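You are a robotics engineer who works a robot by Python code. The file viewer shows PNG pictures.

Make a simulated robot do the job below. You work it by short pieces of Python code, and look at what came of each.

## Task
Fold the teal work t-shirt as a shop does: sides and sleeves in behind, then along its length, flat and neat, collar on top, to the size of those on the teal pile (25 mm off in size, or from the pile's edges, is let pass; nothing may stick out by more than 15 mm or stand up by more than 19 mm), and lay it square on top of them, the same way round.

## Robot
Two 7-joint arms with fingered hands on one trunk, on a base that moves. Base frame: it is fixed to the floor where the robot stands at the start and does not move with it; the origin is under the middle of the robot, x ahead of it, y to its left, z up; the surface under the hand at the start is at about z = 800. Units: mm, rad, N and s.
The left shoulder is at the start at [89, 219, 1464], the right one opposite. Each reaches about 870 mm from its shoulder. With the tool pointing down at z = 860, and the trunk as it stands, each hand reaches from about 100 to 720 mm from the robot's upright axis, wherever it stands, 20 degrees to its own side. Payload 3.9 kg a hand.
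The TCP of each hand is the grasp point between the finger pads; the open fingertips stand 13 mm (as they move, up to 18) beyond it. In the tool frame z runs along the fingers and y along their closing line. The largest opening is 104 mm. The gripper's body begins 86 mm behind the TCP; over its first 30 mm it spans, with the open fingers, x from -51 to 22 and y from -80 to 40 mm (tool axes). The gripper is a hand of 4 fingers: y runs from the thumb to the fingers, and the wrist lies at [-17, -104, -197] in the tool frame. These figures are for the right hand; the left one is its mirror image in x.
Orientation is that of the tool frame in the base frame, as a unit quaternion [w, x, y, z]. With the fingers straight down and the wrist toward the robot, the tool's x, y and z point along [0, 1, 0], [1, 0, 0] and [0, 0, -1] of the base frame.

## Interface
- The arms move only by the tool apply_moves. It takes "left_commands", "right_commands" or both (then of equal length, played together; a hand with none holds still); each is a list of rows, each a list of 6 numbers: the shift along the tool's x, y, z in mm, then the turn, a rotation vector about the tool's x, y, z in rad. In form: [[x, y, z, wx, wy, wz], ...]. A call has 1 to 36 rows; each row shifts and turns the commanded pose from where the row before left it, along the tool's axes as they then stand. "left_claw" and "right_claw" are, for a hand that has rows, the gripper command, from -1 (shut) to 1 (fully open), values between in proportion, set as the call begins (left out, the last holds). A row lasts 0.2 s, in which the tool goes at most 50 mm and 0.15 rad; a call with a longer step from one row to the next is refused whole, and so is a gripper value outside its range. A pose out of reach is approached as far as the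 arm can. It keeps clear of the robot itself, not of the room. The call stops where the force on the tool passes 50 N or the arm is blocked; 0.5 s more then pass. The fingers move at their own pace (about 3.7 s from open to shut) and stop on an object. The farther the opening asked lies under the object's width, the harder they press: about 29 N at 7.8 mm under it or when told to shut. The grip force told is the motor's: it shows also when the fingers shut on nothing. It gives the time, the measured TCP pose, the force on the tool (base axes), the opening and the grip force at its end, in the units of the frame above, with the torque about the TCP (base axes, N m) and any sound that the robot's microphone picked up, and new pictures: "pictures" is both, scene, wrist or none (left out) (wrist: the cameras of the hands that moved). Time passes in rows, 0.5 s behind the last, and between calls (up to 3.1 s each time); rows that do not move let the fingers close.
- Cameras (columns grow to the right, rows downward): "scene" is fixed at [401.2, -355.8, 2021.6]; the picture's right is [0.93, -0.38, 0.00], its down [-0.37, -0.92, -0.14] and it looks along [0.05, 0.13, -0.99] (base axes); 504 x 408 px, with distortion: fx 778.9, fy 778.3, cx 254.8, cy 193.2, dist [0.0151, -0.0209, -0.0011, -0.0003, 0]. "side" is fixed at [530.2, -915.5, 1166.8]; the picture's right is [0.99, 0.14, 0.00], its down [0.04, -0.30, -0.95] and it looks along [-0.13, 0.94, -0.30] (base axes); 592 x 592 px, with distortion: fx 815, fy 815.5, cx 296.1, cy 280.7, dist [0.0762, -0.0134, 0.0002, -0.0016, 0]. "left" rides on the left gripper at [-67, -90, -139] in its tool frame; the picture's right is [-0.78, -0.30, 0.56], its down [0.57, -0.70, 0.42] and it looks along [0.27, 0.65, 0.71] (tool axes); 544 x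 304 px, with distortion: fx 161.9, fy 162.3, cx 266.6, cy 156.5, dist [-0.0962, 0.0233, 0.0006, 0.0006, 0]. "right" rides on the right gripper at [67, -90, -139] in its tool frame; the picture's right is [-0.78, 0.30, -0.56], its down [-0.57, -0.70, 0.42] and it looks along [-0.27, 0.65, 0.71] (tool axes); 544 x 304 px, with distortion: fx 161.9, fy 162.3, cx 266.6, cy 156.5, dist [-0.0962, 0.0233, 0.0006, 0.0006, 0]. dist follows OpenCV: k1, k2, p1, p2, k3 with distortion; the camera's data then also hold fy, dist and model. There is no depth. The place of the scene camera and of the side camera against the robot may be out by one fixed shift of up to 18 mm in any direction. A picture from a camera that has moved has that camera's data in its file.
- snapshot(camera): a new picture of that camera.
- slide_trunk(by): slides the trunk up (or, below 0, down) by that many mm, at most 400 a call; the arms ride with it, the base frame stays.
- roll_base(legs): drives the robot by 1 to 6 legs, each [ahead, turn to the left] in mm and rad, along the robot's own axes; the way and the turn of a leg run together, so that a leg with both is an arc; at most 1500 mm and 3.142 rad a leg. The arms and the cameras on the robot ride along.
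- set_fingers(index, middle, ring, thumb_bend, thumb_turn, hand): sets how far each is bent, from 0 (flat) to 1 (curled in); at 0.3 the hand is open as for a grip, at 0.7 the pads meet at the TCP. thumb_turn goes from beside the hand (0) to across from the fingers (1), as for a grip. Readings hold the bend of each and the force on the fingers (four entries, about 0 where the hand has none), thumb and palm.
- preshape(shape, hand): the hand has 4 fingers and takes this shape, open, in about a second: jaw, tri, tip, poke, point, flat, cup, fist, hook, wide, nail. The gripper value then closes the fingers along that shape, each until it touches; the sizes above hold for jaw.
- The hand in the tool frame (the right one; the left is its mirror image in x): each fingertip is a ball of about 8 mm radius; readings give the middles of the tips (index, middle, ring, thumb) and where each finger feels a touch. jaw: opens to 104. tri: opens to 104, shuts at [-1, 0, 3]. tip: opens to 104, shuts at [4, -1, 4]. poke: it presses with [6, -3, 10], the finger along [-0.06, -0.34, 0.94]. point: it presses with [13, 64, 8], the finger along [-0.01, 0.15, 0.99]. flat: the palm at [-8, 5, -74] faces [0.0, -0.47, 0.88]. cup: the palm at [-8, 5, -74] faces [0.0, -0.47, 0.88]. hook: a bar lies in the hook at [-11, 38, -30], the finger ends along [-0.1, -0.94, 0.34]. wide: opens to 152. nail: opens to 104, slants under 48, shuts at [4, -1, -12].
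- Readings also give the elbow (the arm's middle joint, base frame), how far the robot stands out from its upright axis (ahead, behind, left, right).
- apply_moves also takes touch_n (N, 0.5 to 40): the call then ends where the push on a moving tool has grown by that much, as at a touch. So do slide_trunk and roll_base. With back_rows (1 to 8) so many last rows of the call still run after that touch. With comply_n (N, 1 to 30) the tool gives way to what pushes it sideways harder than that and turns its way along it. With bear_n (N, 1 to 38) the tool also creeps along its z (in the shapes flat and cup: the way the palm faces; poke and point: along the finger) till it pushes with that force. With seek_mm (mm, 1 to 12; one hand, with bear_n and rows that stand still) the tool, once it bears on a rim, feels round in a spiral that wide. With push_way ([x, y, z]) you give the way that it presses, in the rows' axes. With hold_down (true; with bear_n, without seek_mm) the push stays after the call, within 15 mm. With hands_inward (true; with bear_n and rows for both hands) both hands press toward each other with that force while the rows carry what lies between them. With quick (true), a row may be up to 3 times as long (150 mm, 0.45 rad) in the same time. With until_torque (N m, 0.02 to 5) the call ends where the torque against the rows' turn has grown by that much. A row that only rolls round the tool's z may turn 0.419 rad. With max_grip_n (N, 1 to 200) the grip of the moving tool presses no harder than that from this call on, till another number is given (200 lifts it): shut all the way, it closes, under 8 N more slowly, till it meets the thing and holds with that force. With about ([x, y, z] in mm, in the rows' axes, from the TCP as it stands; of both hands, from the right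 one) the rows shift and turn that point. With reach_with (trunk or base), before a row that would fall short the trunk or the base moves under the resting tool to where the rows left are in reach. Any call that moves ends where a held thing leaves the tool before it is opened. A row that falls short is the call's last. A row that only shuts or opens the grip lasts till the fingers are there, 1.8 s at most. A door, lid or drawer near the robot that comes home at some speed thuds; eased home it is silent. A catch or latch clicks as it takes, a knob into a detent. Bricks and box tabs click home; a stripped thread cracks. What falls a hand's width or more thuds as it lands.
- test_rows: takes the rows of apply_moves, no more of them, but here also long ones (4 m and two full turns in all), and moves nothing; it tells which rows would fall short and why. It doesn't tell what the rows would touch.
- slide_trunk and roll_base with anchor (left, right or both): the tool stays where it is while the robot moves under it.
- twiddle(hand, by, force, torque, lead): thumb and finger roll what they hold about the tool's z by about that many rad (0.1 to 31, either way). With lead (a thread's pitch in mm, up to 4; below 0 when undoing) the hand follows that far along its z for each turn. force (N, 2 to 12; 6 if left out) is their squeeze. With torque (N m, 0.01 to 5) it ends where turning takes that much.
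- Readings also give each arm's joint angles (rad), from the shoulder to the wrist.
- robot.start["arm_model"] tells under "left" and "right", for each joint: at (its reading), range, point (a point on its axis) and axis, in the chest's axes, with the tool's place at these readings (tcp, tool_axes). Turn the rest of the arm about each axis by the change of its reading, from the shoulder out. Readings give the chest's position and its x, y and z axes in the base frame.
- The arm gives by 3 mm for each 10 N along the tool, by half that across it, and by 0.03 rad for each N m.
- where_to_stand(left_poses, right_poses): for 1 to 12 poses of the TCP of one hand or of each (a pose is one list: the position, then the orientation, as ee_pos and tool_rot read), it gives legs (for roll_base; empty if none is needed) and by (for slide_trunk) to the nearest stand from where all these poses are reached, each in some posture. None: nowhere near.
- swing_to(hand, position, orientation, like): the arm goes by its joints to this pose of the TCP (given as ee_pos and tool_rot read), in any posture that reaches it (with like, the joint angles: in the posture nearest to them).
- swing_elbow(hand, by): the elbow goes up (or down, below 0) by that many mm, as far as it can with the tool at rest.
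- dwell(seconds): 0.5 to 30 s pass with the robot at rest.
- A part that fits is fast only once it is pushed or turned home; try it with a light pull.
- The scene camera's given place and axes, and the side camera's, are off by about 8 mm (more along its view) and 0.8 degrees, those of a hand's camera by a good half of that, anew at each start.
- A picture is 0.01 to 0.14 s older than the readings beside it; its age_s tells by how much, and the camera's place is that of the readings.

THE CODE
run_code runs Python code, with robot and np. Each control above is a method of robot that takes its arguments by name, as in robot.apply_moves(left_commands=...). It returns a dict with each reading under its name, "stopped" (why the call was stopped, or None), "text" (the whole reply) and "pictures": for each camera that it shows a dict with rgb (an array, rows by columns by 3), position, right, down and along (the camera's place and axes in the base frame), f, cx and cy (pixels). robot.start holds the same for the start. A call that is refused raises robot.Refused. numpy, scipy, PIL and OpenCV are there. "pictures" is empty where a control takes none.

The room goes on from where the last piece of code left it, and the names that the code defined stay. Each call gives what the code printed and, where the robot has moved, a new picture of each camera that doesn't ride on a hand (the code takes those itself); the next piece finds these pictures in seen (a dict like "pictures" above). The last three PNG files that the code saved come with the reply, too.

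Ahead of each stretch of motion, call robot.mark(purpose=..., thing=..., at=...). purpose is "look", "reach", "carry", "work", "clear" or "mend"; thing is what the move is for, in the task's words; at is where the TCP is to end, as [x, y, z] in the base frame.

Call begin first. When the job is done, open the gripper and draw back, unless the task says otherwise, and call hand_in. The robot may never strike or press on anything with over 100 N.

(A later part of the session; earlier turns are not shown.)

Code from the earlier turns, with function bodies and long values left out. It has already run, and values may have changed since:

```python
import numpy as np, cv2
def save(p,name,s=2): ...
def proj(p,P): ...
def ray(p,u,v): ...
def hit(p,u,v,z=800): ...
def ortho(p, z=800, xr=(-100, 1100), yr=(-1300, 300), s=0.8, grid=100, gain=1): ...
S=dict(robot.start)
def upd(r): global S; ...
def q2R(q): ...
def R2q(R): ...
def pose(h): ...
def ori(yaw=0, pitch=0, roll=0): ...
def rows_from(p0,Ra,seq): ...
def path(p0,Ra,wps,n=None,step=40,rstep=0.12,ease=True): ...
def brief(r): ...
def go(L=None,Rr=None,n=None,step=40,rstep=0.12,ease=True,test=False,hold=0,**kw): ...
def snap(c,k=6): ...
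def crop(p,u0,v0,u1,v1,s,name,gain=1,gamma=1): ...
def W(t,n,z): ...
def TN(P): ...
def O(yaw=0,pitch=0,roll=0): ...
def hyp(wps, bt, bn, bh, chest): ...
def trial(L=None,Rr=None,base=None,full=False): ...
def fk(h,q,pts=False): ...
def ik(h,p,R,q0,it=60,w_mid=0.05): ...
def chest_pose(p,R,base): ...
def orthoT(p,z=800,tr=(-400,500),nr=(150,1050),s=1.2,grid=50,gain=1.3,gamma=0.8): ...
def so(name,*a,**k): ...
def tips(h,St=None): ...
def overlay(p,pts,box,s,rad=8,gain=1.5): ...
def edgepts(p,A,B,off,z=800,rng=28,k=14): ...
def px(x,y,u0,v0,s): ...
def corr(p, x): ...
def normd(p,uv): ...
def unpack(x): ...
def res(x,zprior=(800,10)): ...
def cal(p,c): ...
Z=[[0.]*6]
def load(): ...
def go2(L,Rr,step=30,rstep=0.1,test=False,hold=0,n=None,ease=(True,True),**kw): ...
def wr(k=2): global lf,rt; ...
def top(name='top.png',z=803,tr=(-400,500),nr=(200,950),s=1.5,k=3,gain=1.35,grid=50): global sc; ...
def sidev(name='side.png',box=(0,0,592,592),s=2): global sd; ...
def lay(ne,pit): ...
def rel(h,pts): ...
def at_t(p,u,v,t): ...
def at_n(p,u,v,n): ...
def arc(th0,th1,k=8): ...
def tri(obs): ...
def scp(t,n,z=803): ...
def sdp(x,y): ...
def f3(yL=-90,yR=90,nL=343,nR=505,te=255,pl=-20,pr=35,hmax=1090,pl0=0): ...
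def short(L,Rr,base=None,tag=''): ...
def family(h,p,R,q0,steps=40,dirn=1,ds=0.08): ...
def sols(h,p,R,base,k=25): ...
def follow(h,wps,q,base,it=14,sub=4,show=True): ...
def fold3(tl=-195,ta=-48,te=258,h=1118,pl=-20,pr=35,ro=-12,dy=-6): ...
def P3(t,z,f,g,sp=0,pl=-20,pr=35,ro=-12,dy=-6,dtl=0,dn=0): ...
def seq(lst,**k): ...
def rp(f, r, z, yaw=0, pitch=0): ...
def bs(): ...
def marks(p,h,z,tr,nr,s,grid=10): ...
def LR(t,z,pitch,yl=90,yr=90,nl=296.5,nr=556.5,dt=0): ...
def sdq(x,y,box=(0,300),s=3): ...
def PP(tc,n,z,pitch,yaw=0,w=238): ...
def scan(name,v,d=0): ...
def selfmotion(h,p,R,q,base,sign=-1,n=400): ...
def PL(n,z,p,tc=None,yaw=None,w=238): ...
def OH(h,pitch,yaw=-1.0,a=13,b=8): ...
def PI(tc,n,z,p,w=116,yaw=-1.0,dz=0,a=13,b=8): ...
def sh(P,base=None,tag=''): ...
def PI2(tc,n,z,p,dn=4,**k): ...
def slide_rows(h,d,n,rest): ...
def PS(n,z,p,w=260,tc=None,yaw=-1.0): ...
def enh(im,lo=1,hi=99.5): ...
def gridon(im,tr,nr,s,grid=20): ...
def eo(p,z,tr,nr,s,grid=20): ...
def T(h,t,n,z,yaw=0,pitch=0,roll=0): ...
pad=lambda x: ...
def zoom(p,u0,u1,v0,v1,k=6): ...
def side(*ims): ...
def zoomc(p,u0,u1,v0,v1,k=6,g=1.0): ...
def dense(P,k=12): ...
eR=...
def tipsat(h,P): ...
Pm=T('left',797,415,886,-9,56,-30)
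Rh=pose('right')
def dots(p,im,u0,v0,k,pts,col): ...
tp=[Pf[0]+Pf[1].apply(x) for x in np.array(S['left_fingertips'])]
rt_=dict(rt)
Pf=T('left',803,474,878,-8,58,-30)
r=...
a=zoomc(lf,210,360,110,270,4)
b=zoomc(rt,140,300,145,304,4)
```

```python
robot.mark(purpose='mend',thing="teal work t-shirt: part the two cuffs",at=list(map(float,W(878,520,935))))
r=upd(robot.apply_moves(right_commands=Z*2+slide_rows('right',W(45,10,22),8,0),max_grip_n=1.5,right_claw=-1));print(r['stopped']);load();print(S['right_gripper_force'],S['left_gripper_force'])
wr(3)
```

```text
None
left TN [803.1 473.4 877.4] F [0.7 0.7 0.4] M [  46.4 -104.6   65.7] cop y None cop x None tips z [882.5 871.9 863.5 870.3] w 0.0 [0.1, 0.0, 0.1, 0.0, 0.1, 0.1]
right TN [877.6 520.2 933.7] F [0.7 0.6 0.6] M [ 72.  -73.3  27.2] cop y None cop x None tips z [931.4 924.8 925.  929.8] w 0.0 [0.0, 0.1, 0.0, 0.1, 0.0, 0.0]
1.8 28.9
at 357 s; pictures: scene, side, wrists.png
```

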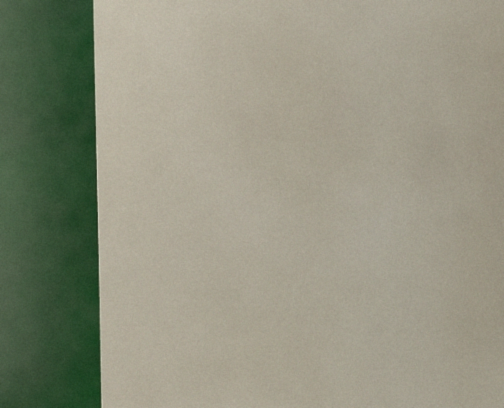

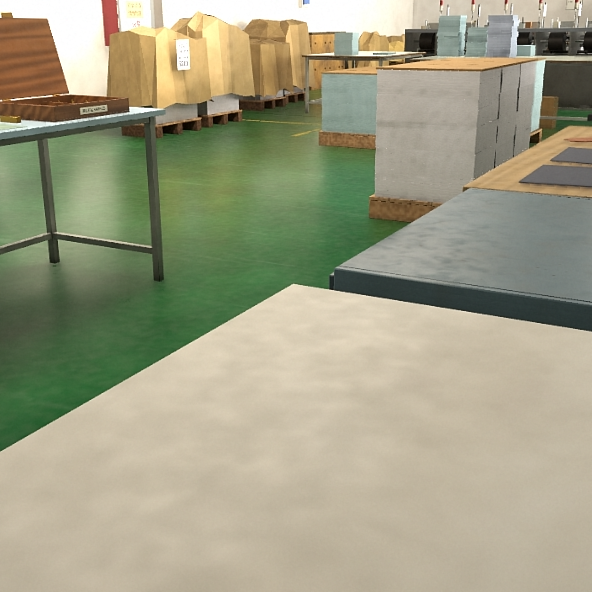

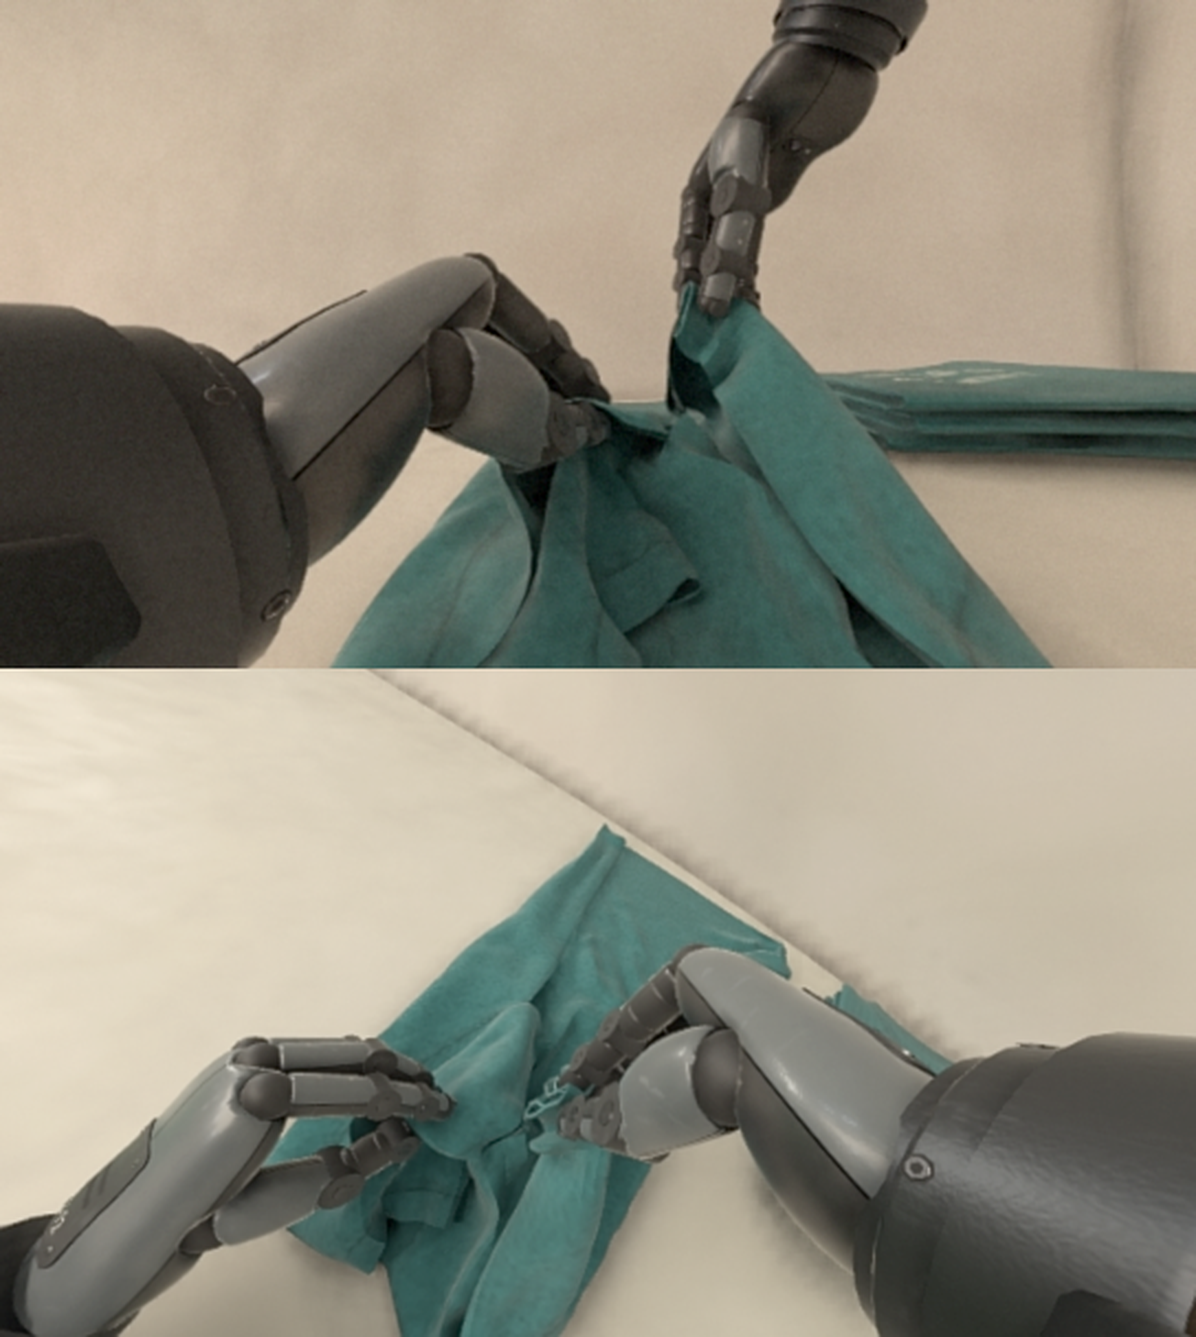

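```python
L=[T('left',770,470,920,-8,52,-28),T('left',715,470,958,-6,46,-24),T('left',630,480,938,-3,42,-20),T('left',545,490,898,0,40,-15),T('left',505,495,880,0,40,-15)]
Rr=[T('right',920,520,960,12,-3,14),T('right',970,520,976,8,-3,8),T('right',1035,524,950,4,-3,2),T('right',1090,528,908,0,-3,-4),T('right',1115,530,885,0,-3,-6)]
robot.mark(purpose='mend',thing="teal work t-shirt: spread the sleeves to pull its back flat",at=list(map(float,Rr[-1][0])))
r=go2(L,Rr,step=25,test=True)
if 'every row' in r['text']:
    r=go2(L,Rr,step=25,max_grip_n=200,right_claw=-1,left_claw=-1)
wr(3)
a=orthoT(lf,803,(450,1200),(250,1050),0.9);b=orthoT(rt,803,(450,1200),(250,1050),0.9)
save(np.hstack([a,b]),'o.png',1)
```

```text
16 every row is in reach
rows 16 stopped None t 360.5
left TN [505.  495.1 880.1] F [-0.1  0.4  0.6] M [ 52.8 -89.3  41.7] cop y None cop x None tips z [881.6 875.1 873.3 872.8] w 0.0 [0.1, 0.1, 0.0, 0.0, 0.0, 0.0]
right TN [1114.4  530.3  884.3] F [ 1.6 -0.2  0.6] M [ -54.6 -103.8   51.5] cop y None cop x None tips z [878.8 879.5 887.7 880.7] w 0.0 [0.0, 0.0, 0.0, 0.0, 0.0, 0.0]
at 361 s; pictures: scene, side, wrists.png, o.png
```

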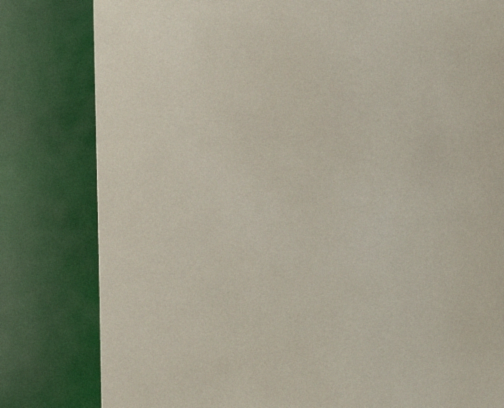

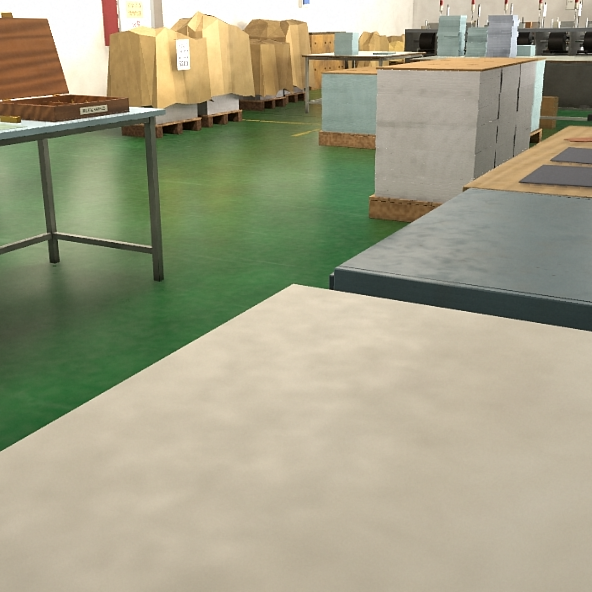

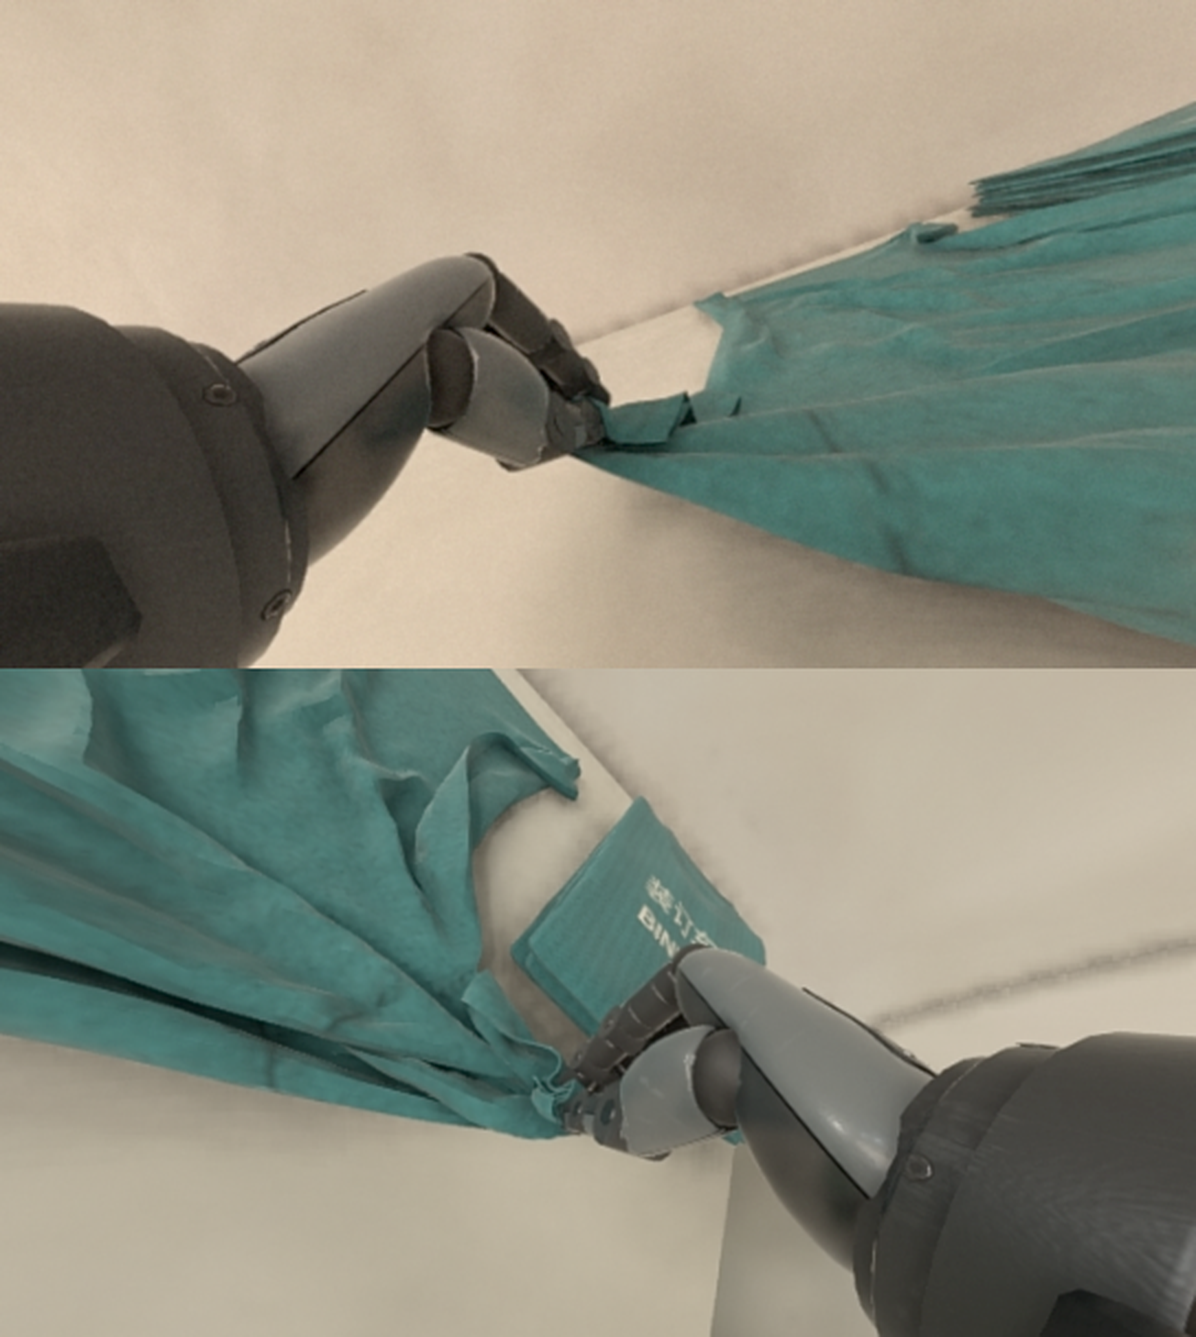

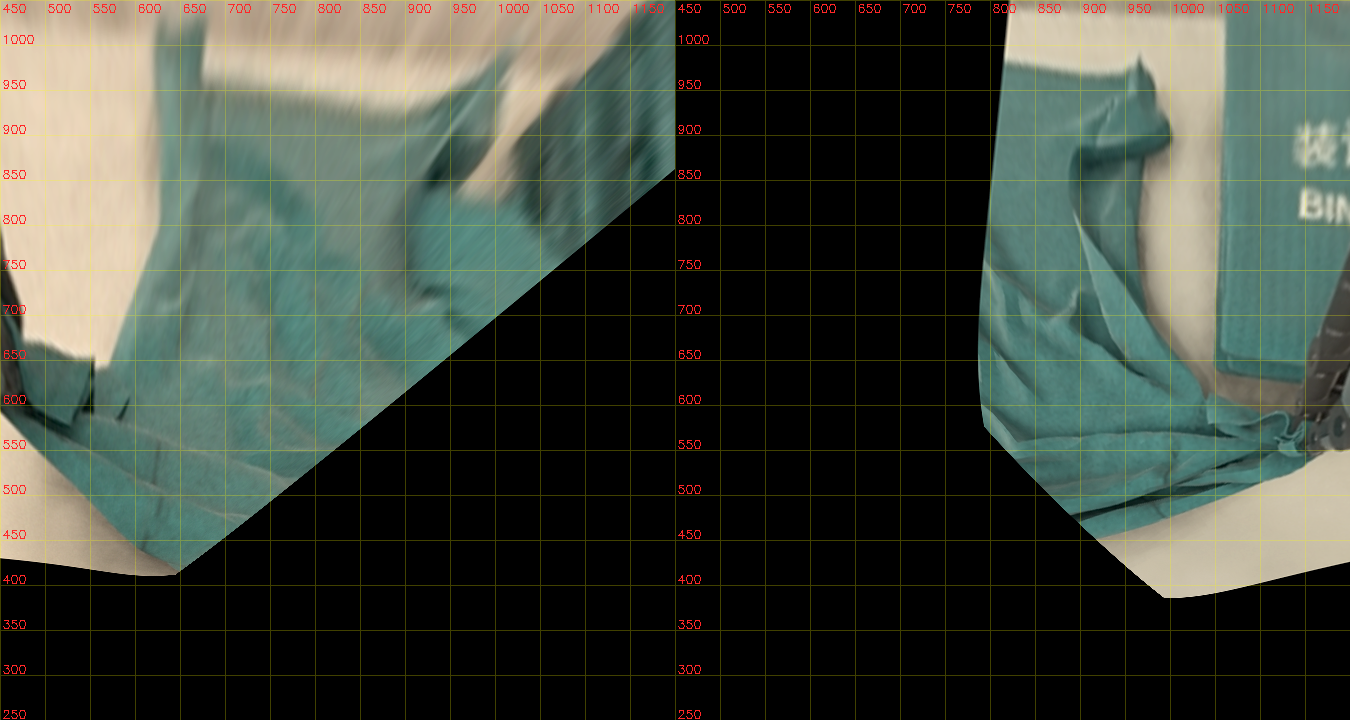

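```python
L=[T('left',500,520,858,0,32,-12),T('left',494,545,833,0,25,-8)]
Rr=[T('right',1117,540,858,0,-3,-4),T('right',1120,548,829,0,-3,-2)]
robot.mark(purpose='mend',thing="teal work t-shirt: lay the spread sleeves on the table",at=list(map(float,Rr[-1][0])))
r=go2(L,Rr,step=14,test=True)
if 'every row' in r['text']:
    r=go2(L,Rr,step=14)
    r=upd(robot.apply_moves(left_commands=Z*4,right_commands=Z*4,left_claw=-0.45,right_claw=-0.45));print(r['stopped'])
    L=[T('left',484,532,862,0,22,-8),T('left',530,490,945,0,2,-3),T('left',610,465,985,0,-12,0)]
    Rr=[T('right',1124,543,862,0,-3,-2),T('right',1075,500,945,0,-8,0),T('right',995,462,985,0,-12,0)]
    robot.mark(purpose='mend',thing="teal work t-shirt: go over its shoulders",at=list(map(float,Rr[-1][0])))
    r=go2(L,Rr,step=30,test=True)
    if 'every row' in r['text']: r=go2(L,Rr,step=30)
wr(3)
a=orthoT(lf,803,(430,1180),(250,1050),0.9);b=orthoT(rt,803,(430,1180),(250,1050),0.9)
save(np.hstack([a,b]),'o.png',1)
```

```text
7 every row is in reach
rows 7 stopped None t 363.2
left TN [494.  544.5 833.3] F [-0.1  0.5 -0.3] M [  92.5 -113.9   55.5] cop y None cop x None tips z [832.1 828.1 830.  827.1] w 0.0 [0.0, 0.0, 0.0, 0.1, 0.0, 0.0]
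right TN [1120.3  547.9  829.6] F [ 1.3 -0.1  0.3] M [-13.  -68.2  24.1] cop y None cop x None tips z [824.5 824.1 831.2 825.9] w 0.0 [0.0, 0.1, 0.0, 0.0, 0.1, 0.0]
None
10 every row is in reach
rows 10 stopped None t 367.6
left TN [610.  464.9 984.7] F [ 0.6  0.2 -0.4] M [ 51.3 -82.6  58.7] cop y None cop x None tips z [976.  976.1 979.9 986.3] w 30.8 [0.1, 0.0, 0.0, 0.0, 0.0, 0.0]
right TN [995.  463.1 985.6] F [ 0.3 -0.1  0.5] M [-26.  -42.9   9. ] cop y None cop x None tips z [977.1 977.2 979.7 987.4] w 27.5 [0.1, 0.0, 0.0, 0.0, 0.1, 0.0]
at 368 s; pictures: scene, side, wrists.png, o.png
```

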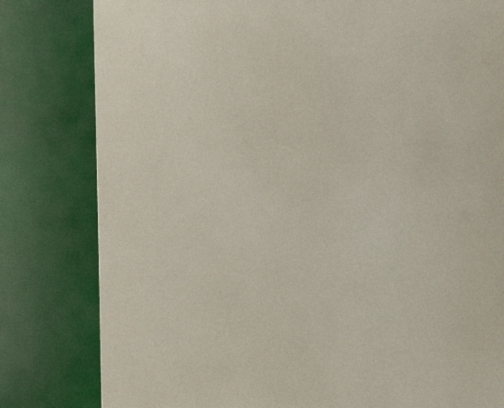

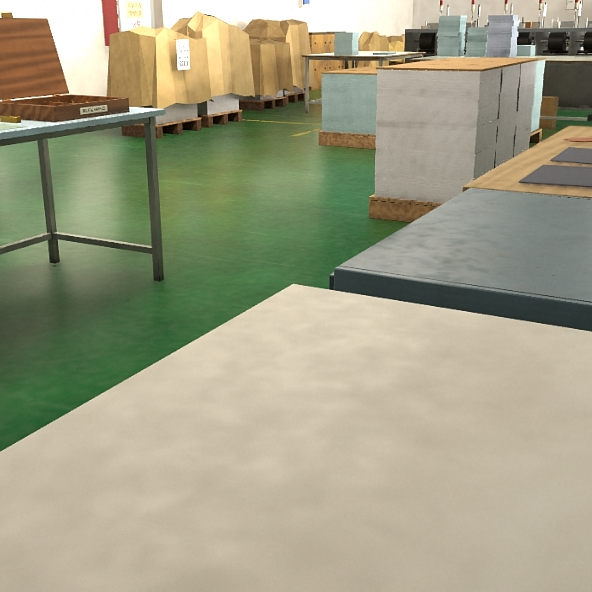

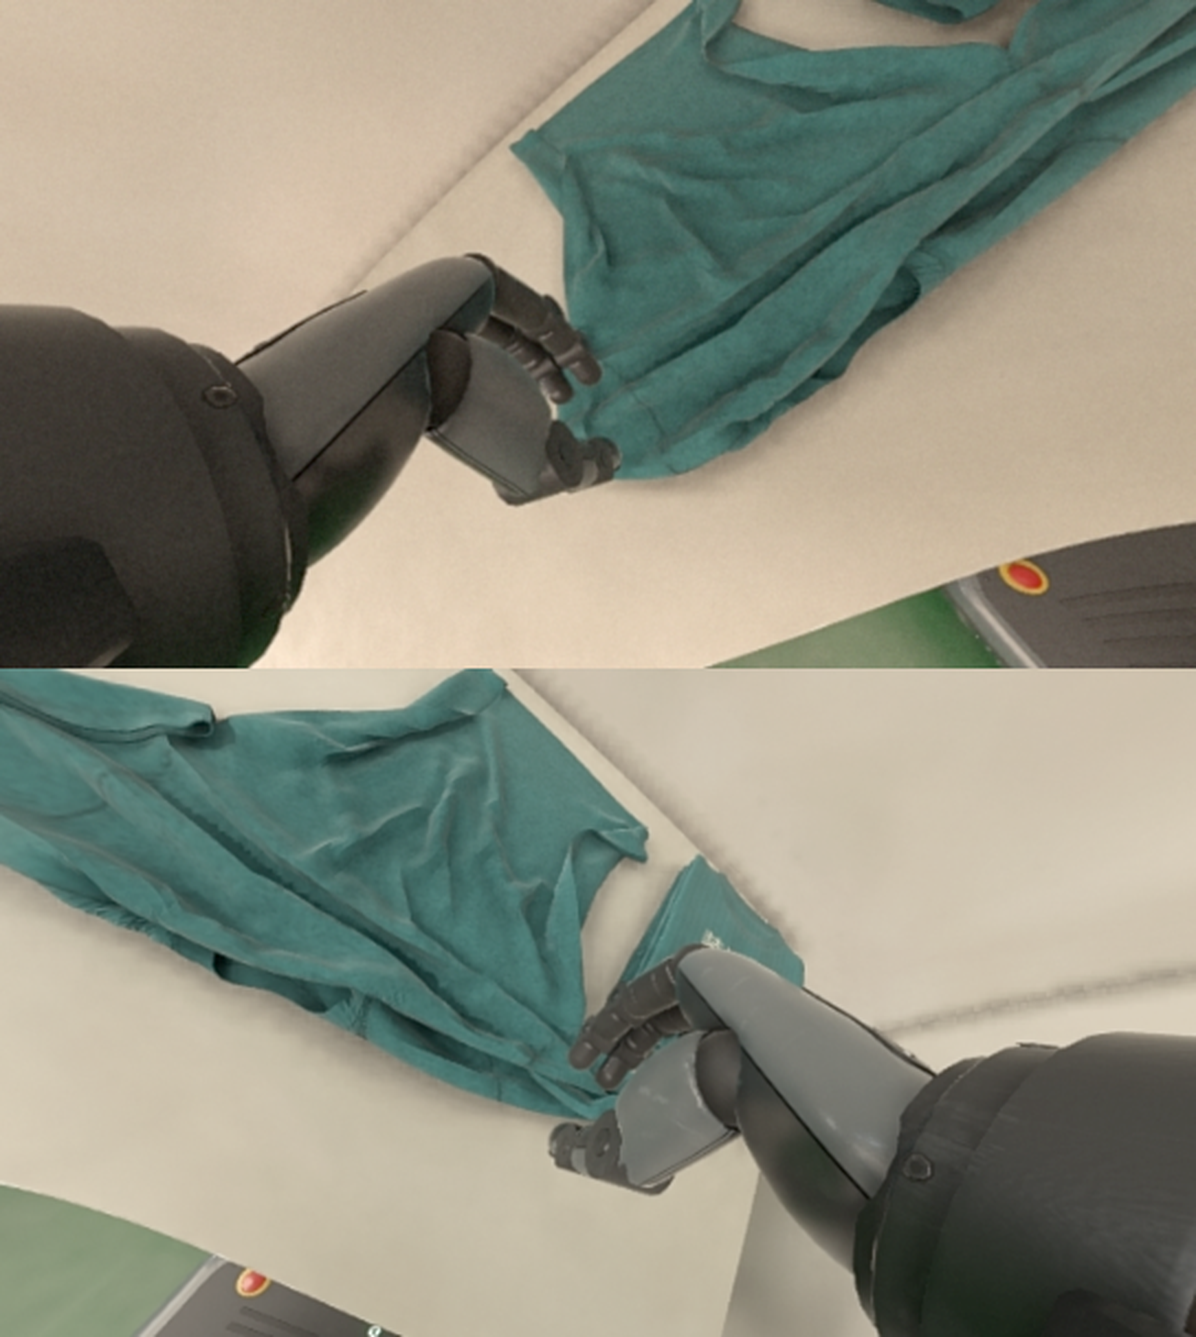

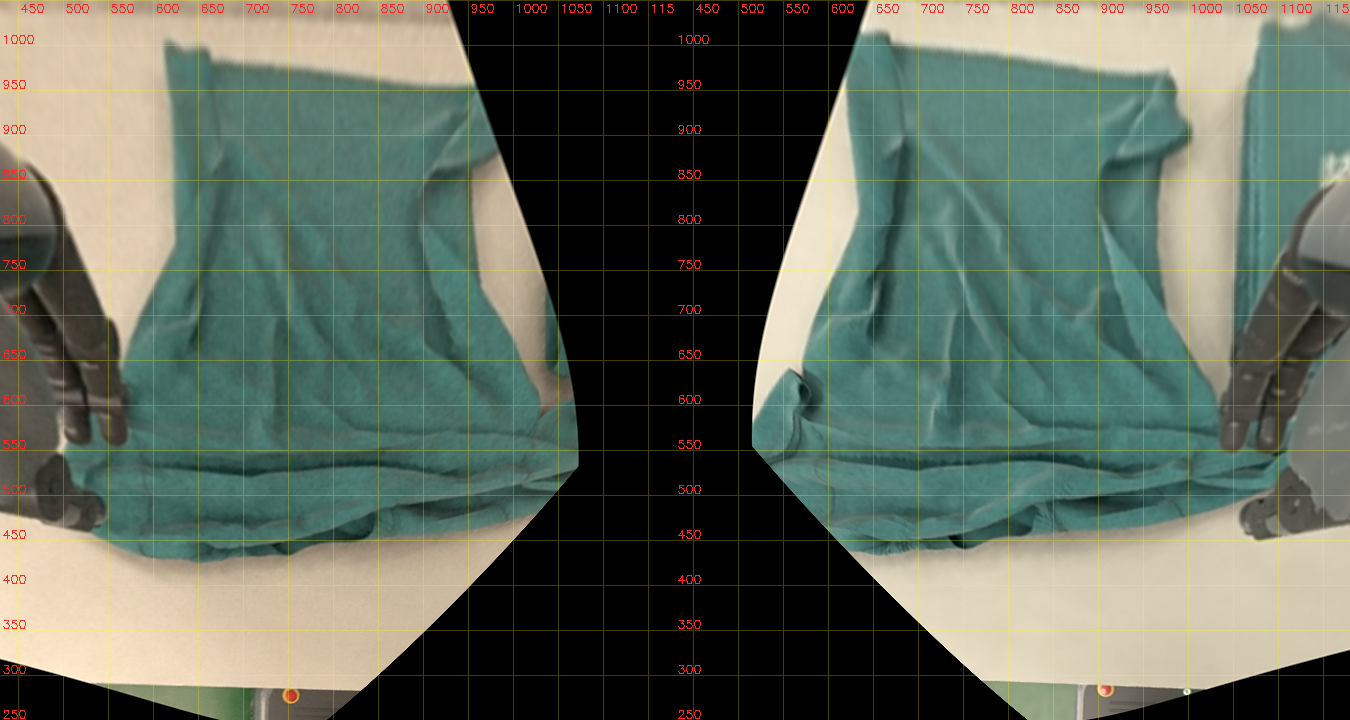

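```python
wr(8)
save(np.vstack([zoomc(lf,265,544,20,235,4)[:,:1100],zoomc(rt,0,290,70,215,4)[:,:1100]]),'c.png',1)
tr,nr=(500,1100),(400,640)
save(np.vstack([eo(lf,808,tr,nr,2.2,20),eo(rt,808,tr,nr,2.2,20)]),'z.png',1)
```

```text
at 368 s; pictures: wrists.png, c.png, z.png
```

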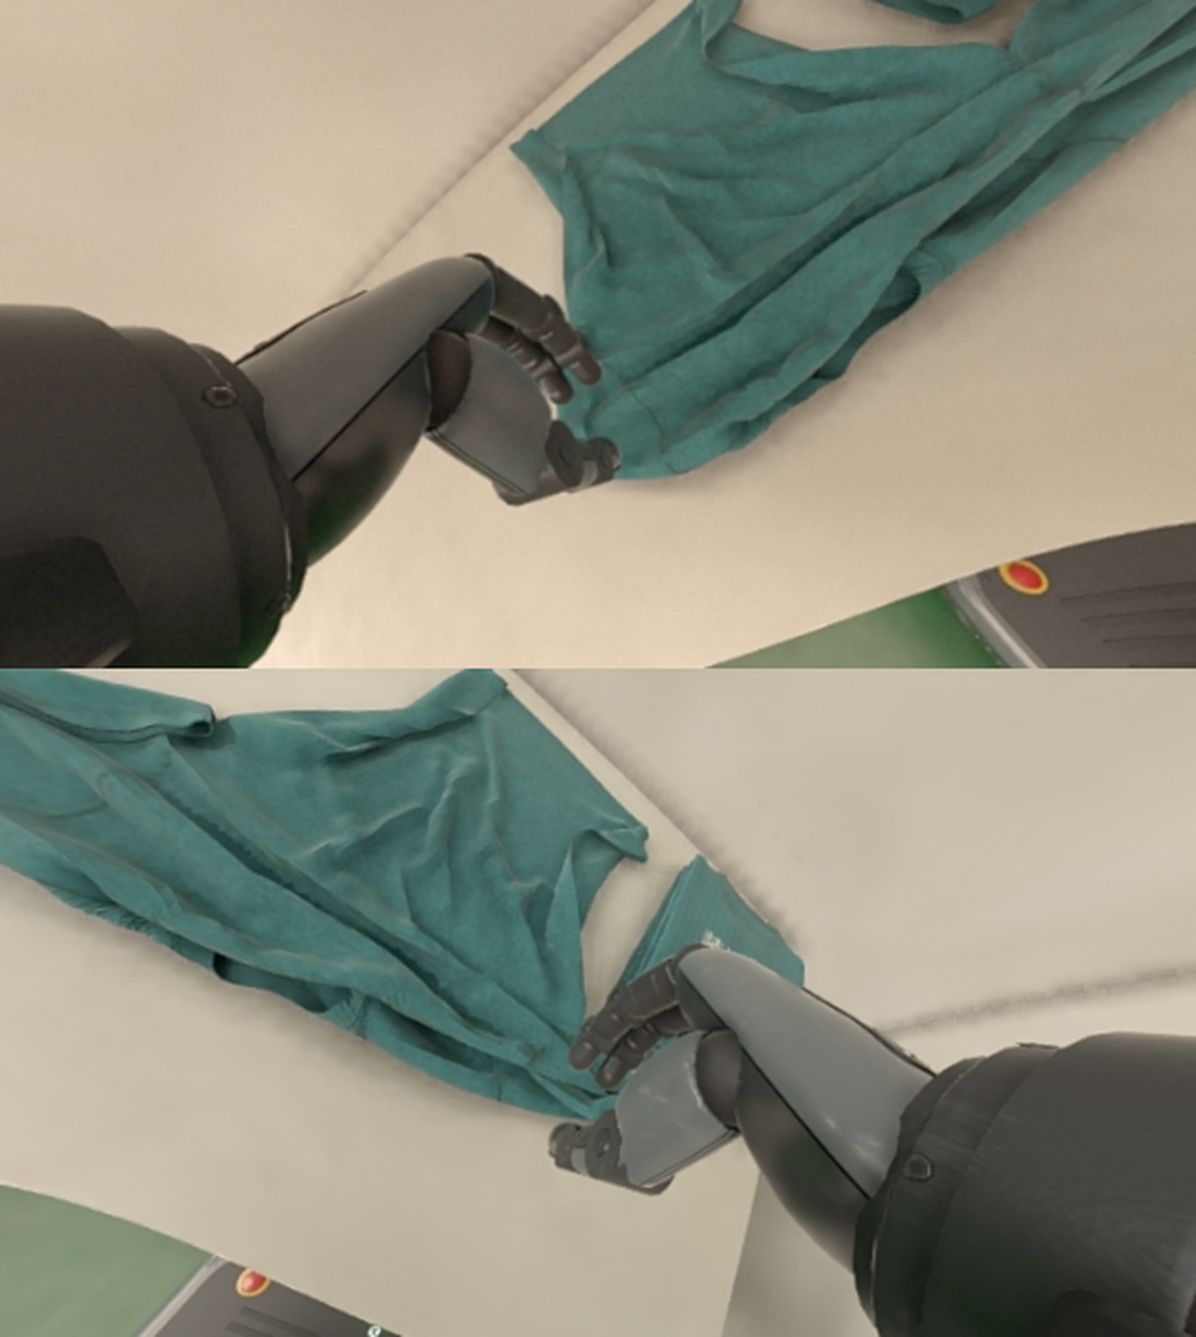

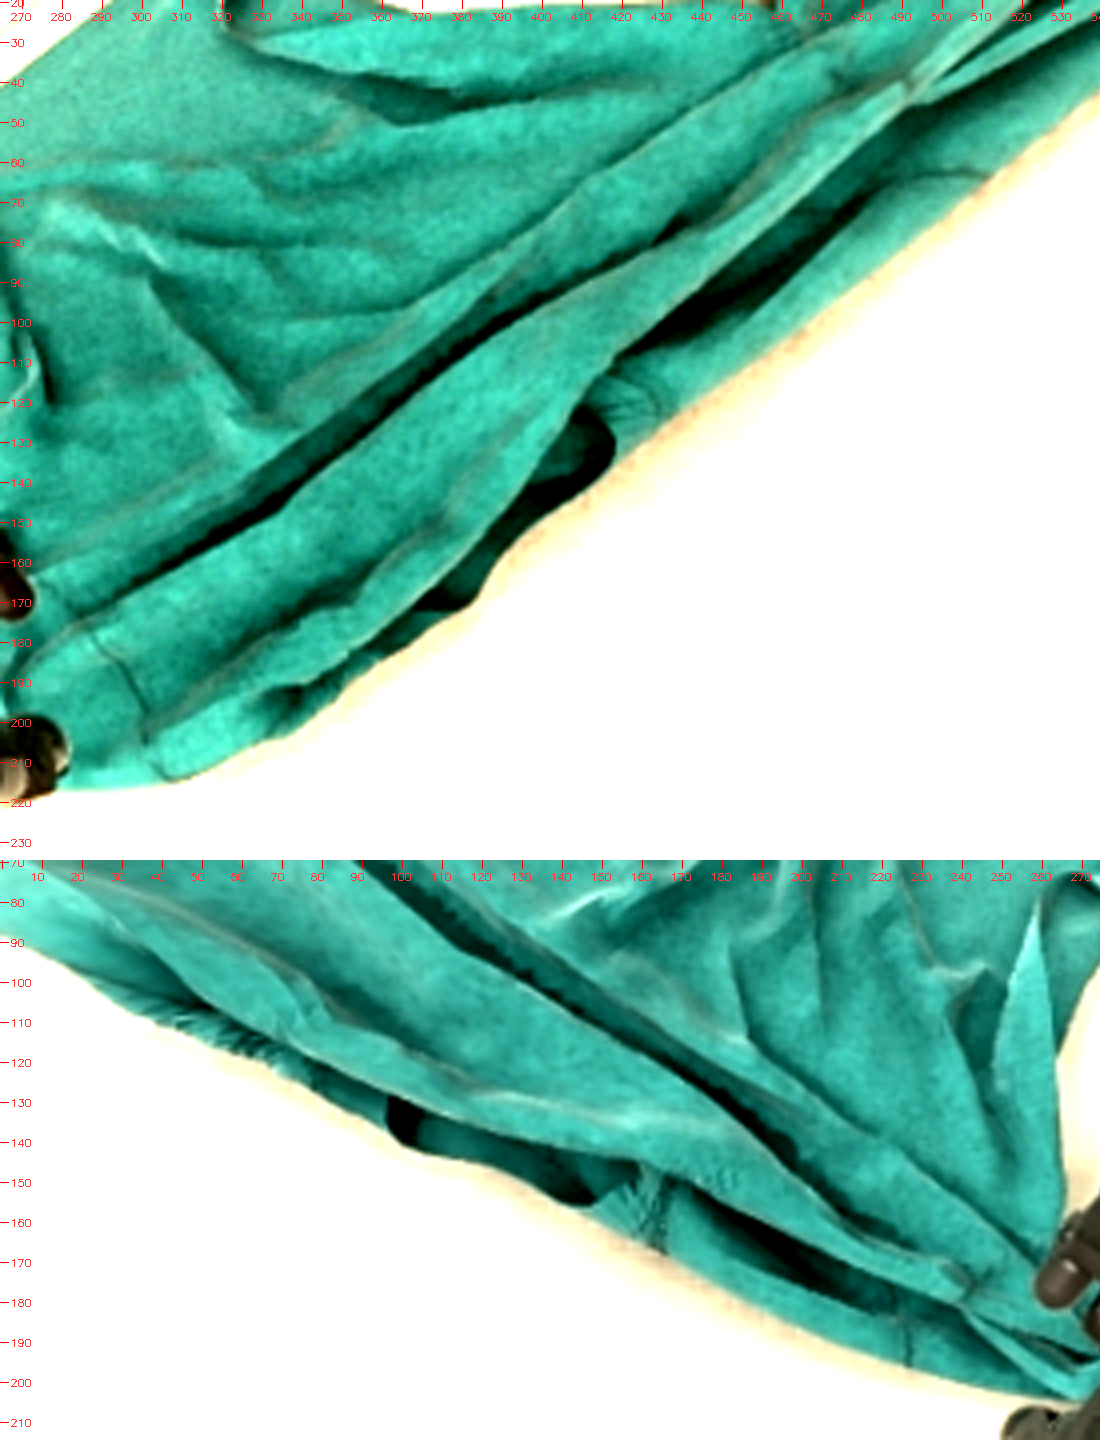

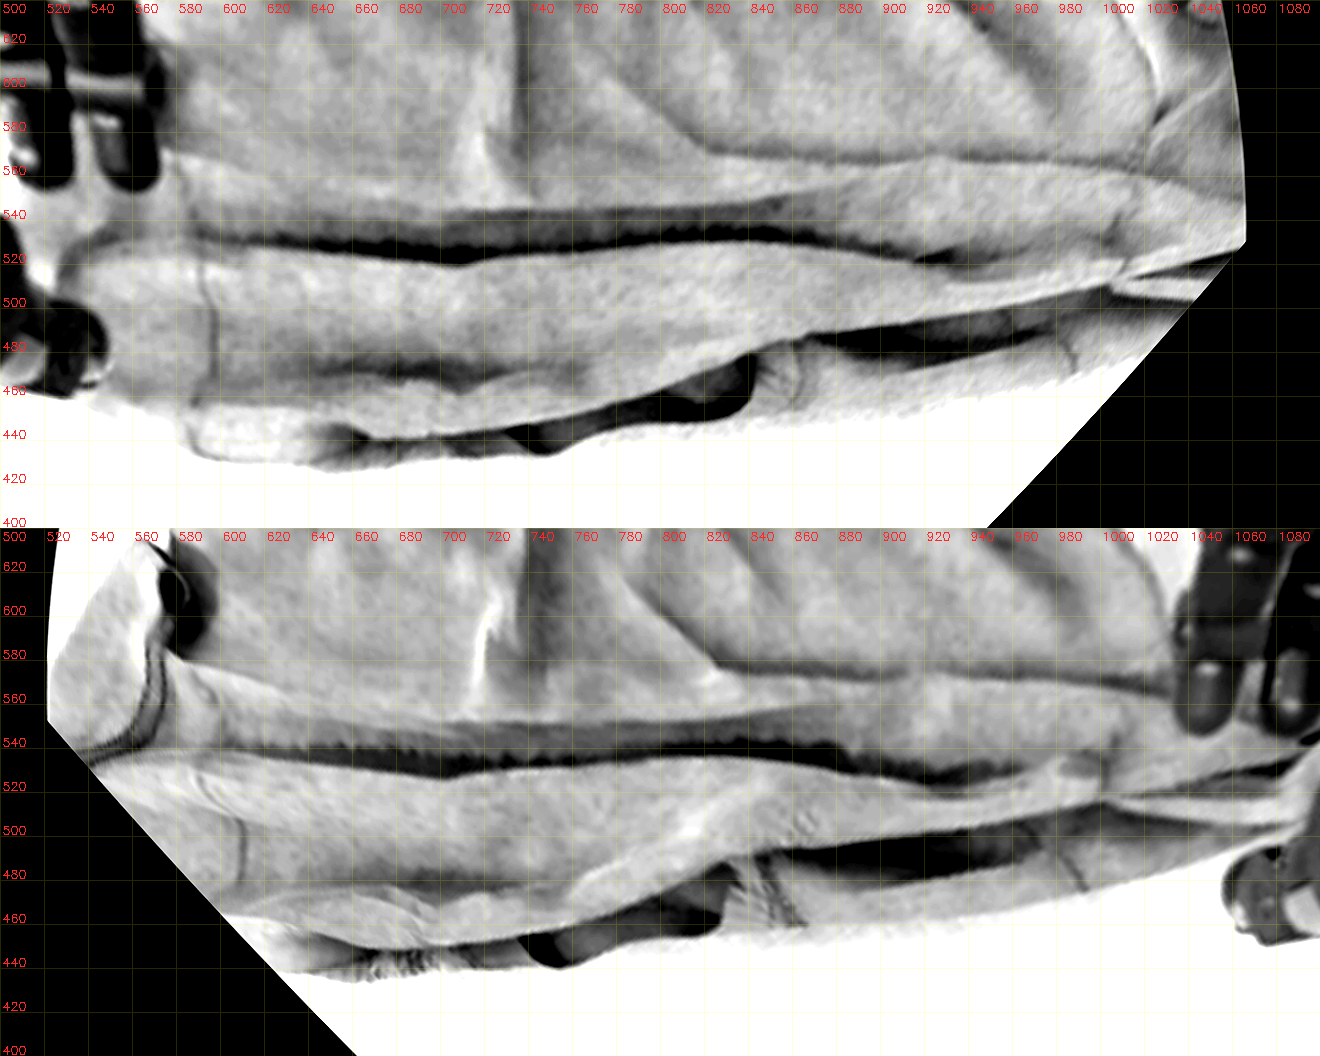

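```python
L=[T('left',625,445,905,2,-7,0),T('left',632,436,845,3,-3,0)]
Rr=[T('right',962,466,905,4,-7,0),T('right',950,470,845,7,-3,0)]
robot.mark(purpose='mend',thing="teal work t-shirt: reach for its shoulders",at=list(map(float,Rr[-1][0])))
r=go2(L,Rr,step=30,test=True)
if 'every row' in r['text']: r=go2(L,Rr,step=30,left_claw=-0.35,right_claw=-0.35)
wr(5)
save(np.hstack([marks(lf,'left',806,(570,780),(400,540),3.2,20),marks(rt,'right',806,(800,1010),(420,560),3.2,20)]),'z.png',1)
```

```text
7 every row is in reach
rows 7 stopped None t 369.5
left TN [633.6 436.1 844.8] F [ 0.7  0.2 -0.1] M [  46.4 -124.2   76.3] cop y None cop x None tips z [839.5 839.3 842.6 843.1] w 34.0 [0.0, 0.1, 0.0, 0.0, 0.0, 0.0]
right TN [949.4 468.8 844.2] F [0.6 0.3 0.7] M [  4.1 -71.4  24.3] cop y None cop x None tips z [838.4 838.8 840.6 842.4] w 31.5 [0.0, 0.0, 0.1, 0.0, 0.0, 0.0]
at 370 s; pictures: scene, side, wrists.png, z.png
```

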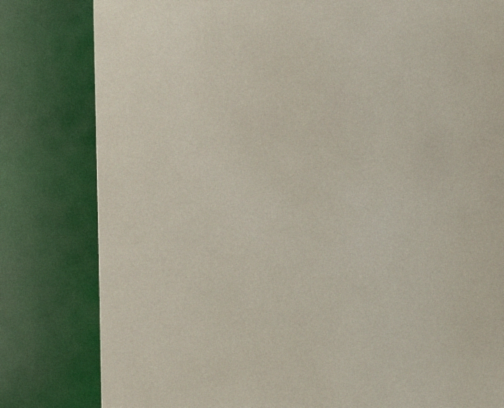

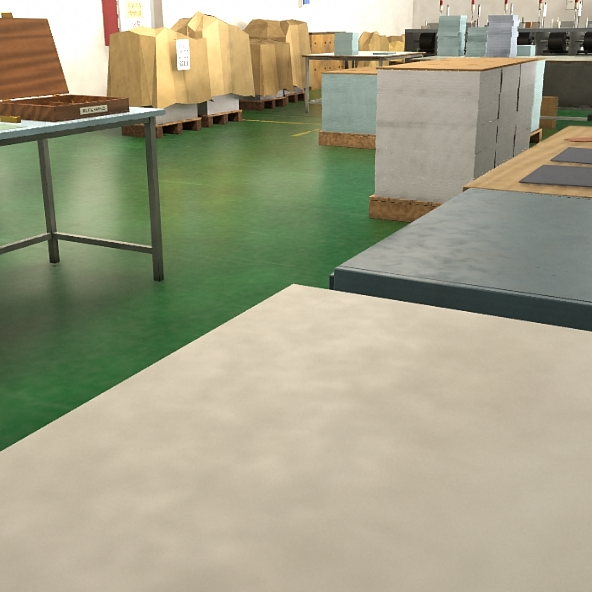

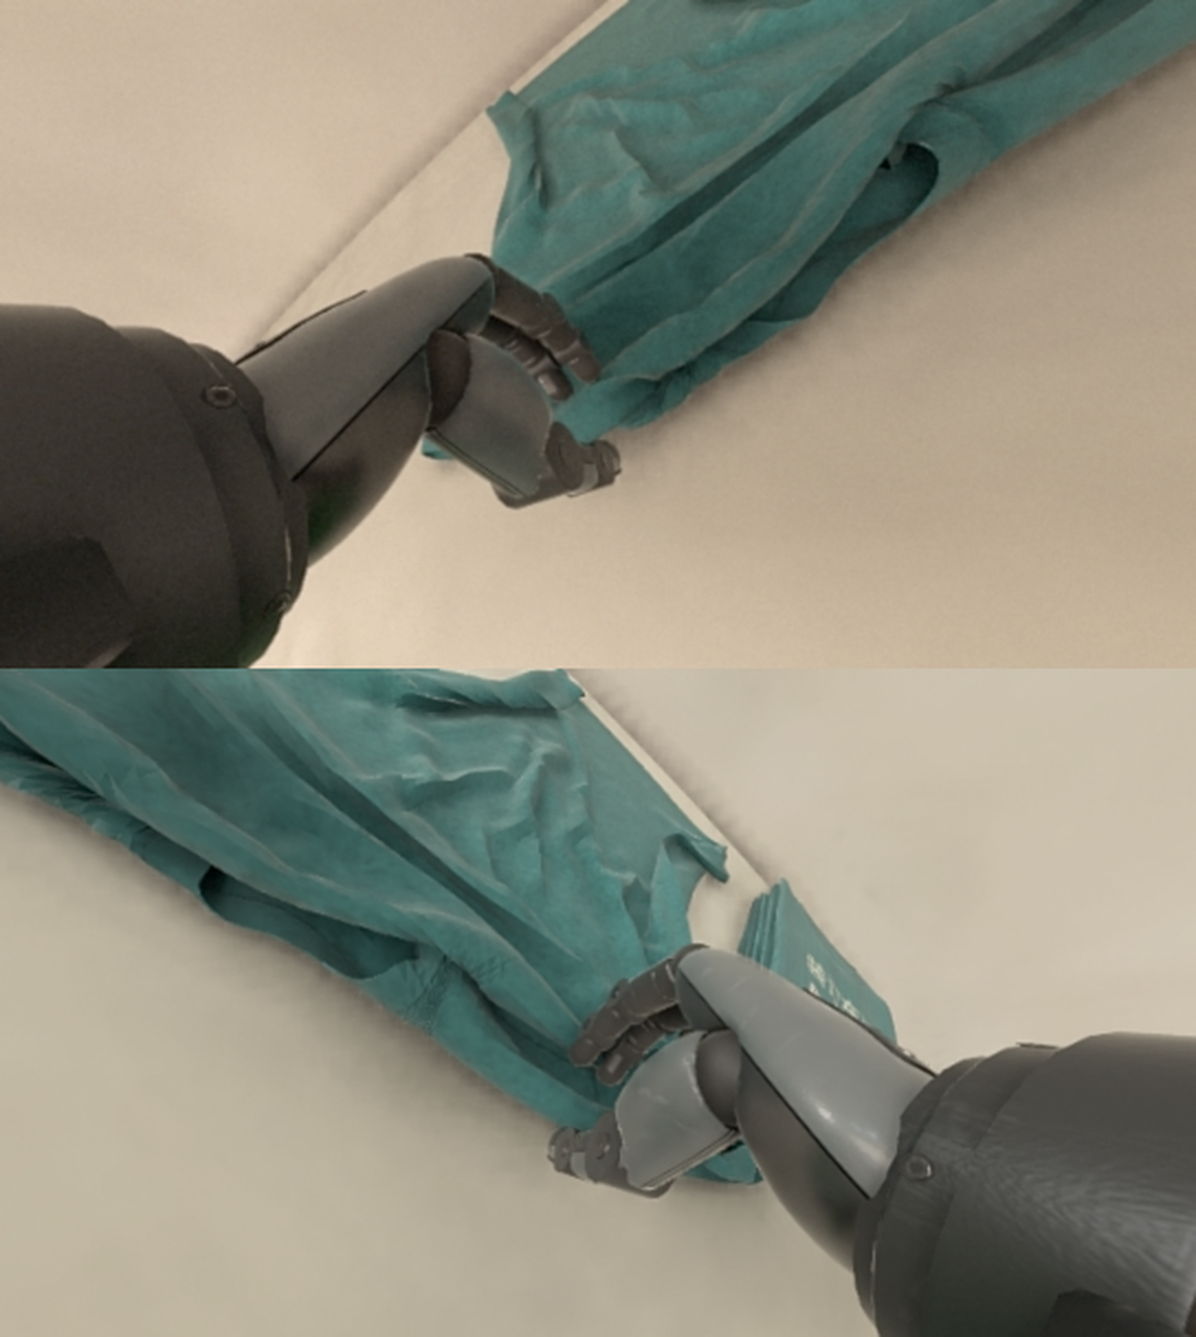

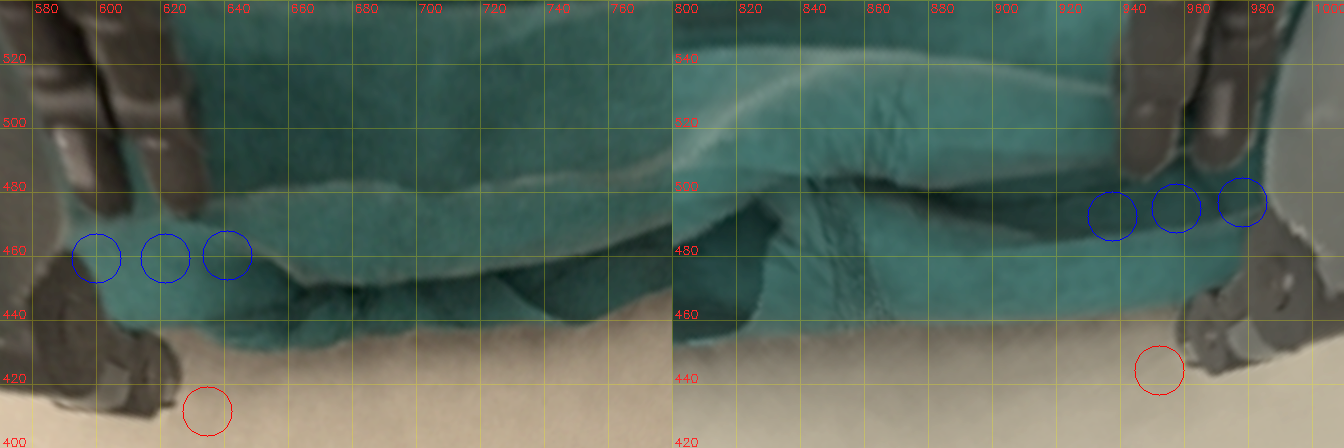

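```python
L=[T('left',612,440,836,-3,-3,0),T('left',606,442,824,-4,-3,0)]
Rr=[T('right',972,472,836,9,-3,0),T('right',978,473,822,10,-3,0)]
r=go2(L,Rr,step=14)
r=upd(robot.apply_moves(left_commands=Z*6,right_commands=Z*6,bear_n=6));print(r['stopped']);load()
r=upd(robot.apply_moves(left_commands=Z*8,right_commands=Z*8,left_claw=-1,right_claw=-1,bear_n=6));print(r['stopped']);load()
L=[T('left',605,436,850,-4,-3,0),T('left',603,410,900,-3,-3,0),T('left',602,380,925,-2,-3,0)]
Rr=[T('right',978,462,850,8,-3,0),T('right',979,425,900,4,-3,0),T('right',980,378,925,0,-3,0)]
robot.mark(purpose='mend',thing="teal work t-shirt: draw it out flat by the shoulders",at=list(map(float,W(980,345,825))))
r=go2(L,Rr,step=22,test=True)
if 'every row' in r['text']: r=go2(L,Rr,step=22)
wr(3)
a=orthoT(lf,803,(430,1180),(250,1050),0.9);b=orthoT(rt,803,(430,1180),(250,1050),0.9)
save(np.hstack([a,b]),'o.png',1)
```

```text
rows 5 stopped None t 371.1
left TN [605.6 442.  823.9] F [ 0.7  0.2 -0.3] M [ 45.1 -93.2  55.4] cop y None cop x None tips z [818.5 818.4 821.8 822.3] w 34.0 [0.0, 0.0, 0.0, 0.1, 0.0, 0.0]
right TN [978.1 473.3 823.1] F [1.  0.4 0.6] M [  31.  -115.2   35.5] cop y None cop x None tips z [817.4 818.  820.1 821. ] w 31.5 [0.1, 0.0, 0.0, 0.0, 0.0, 0.1]
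None
left TN [605.3 441.9 817.2] F [ 0.8  0.  -6. ] M [ -89.  -101.1   44.3] cop y 14.8 cop x -16.8 tips z [812.  811.9 815.5 816.1] w 33.2 [0.0, 0.0, 0.1, 0.1, 0.0, 0.1]
right TN [978.2 473.4 812.3] F [ 0.5  0.3 -6.1] M [-170.  -160.3   77.4] cop y 27.8 cop x -26.2 tips z [806.1 807.3 809.5 810. ] w 31.8 [0.0, 0.1, 0.0, 0.0, 0.0, 0.0]
None
left TN [605.7 441.8 815.9] F [ 0.6 -0.1 -5.9] M [ 59.9 -35.7  32.2] cop y -10.2 cop x -6.0 tips z [811.8 811.4 814.4 813.8] w 0.0 [0.1, 0.0, 0.0, 0.0, 0.0, 0.0]
right TN [977.9 472.7 812.3] F [ 0.4 -0.1 -5.5] M [ -23.2 -136.    46.5] cop y 4.2 cop x -24.7 tips z [806.3 808.5 812.7 807.9] w 0.0 [0.0, 0.1, 0.1, 0.0, 0.0, 0.0]
10 every row is in reach
rows 10 stopped None t 379.0
left TN [600.9 380.1 921.7] F [0.4 0.7 0.1] M [ 84.4 -83.2  64.4] cop y None cop x None tips z [917.7 917.  919.9 919.6] w 0.0 [0.1, 0.0, 0.0, 0.0, 0.0, 0.0]
right TN [980.4 378.3 921.4] F [0.9 0.2 0.7] M [-30.  -83.6  24.8] cop y None cop x None tips z [915.4 915.6 921.6 918. ] w 0.0 [0.0, 0.0, 0.1, 0.1, 0.1, 0.0]
at 381 s; pictures: scene, side, wrists.png, o.png
```

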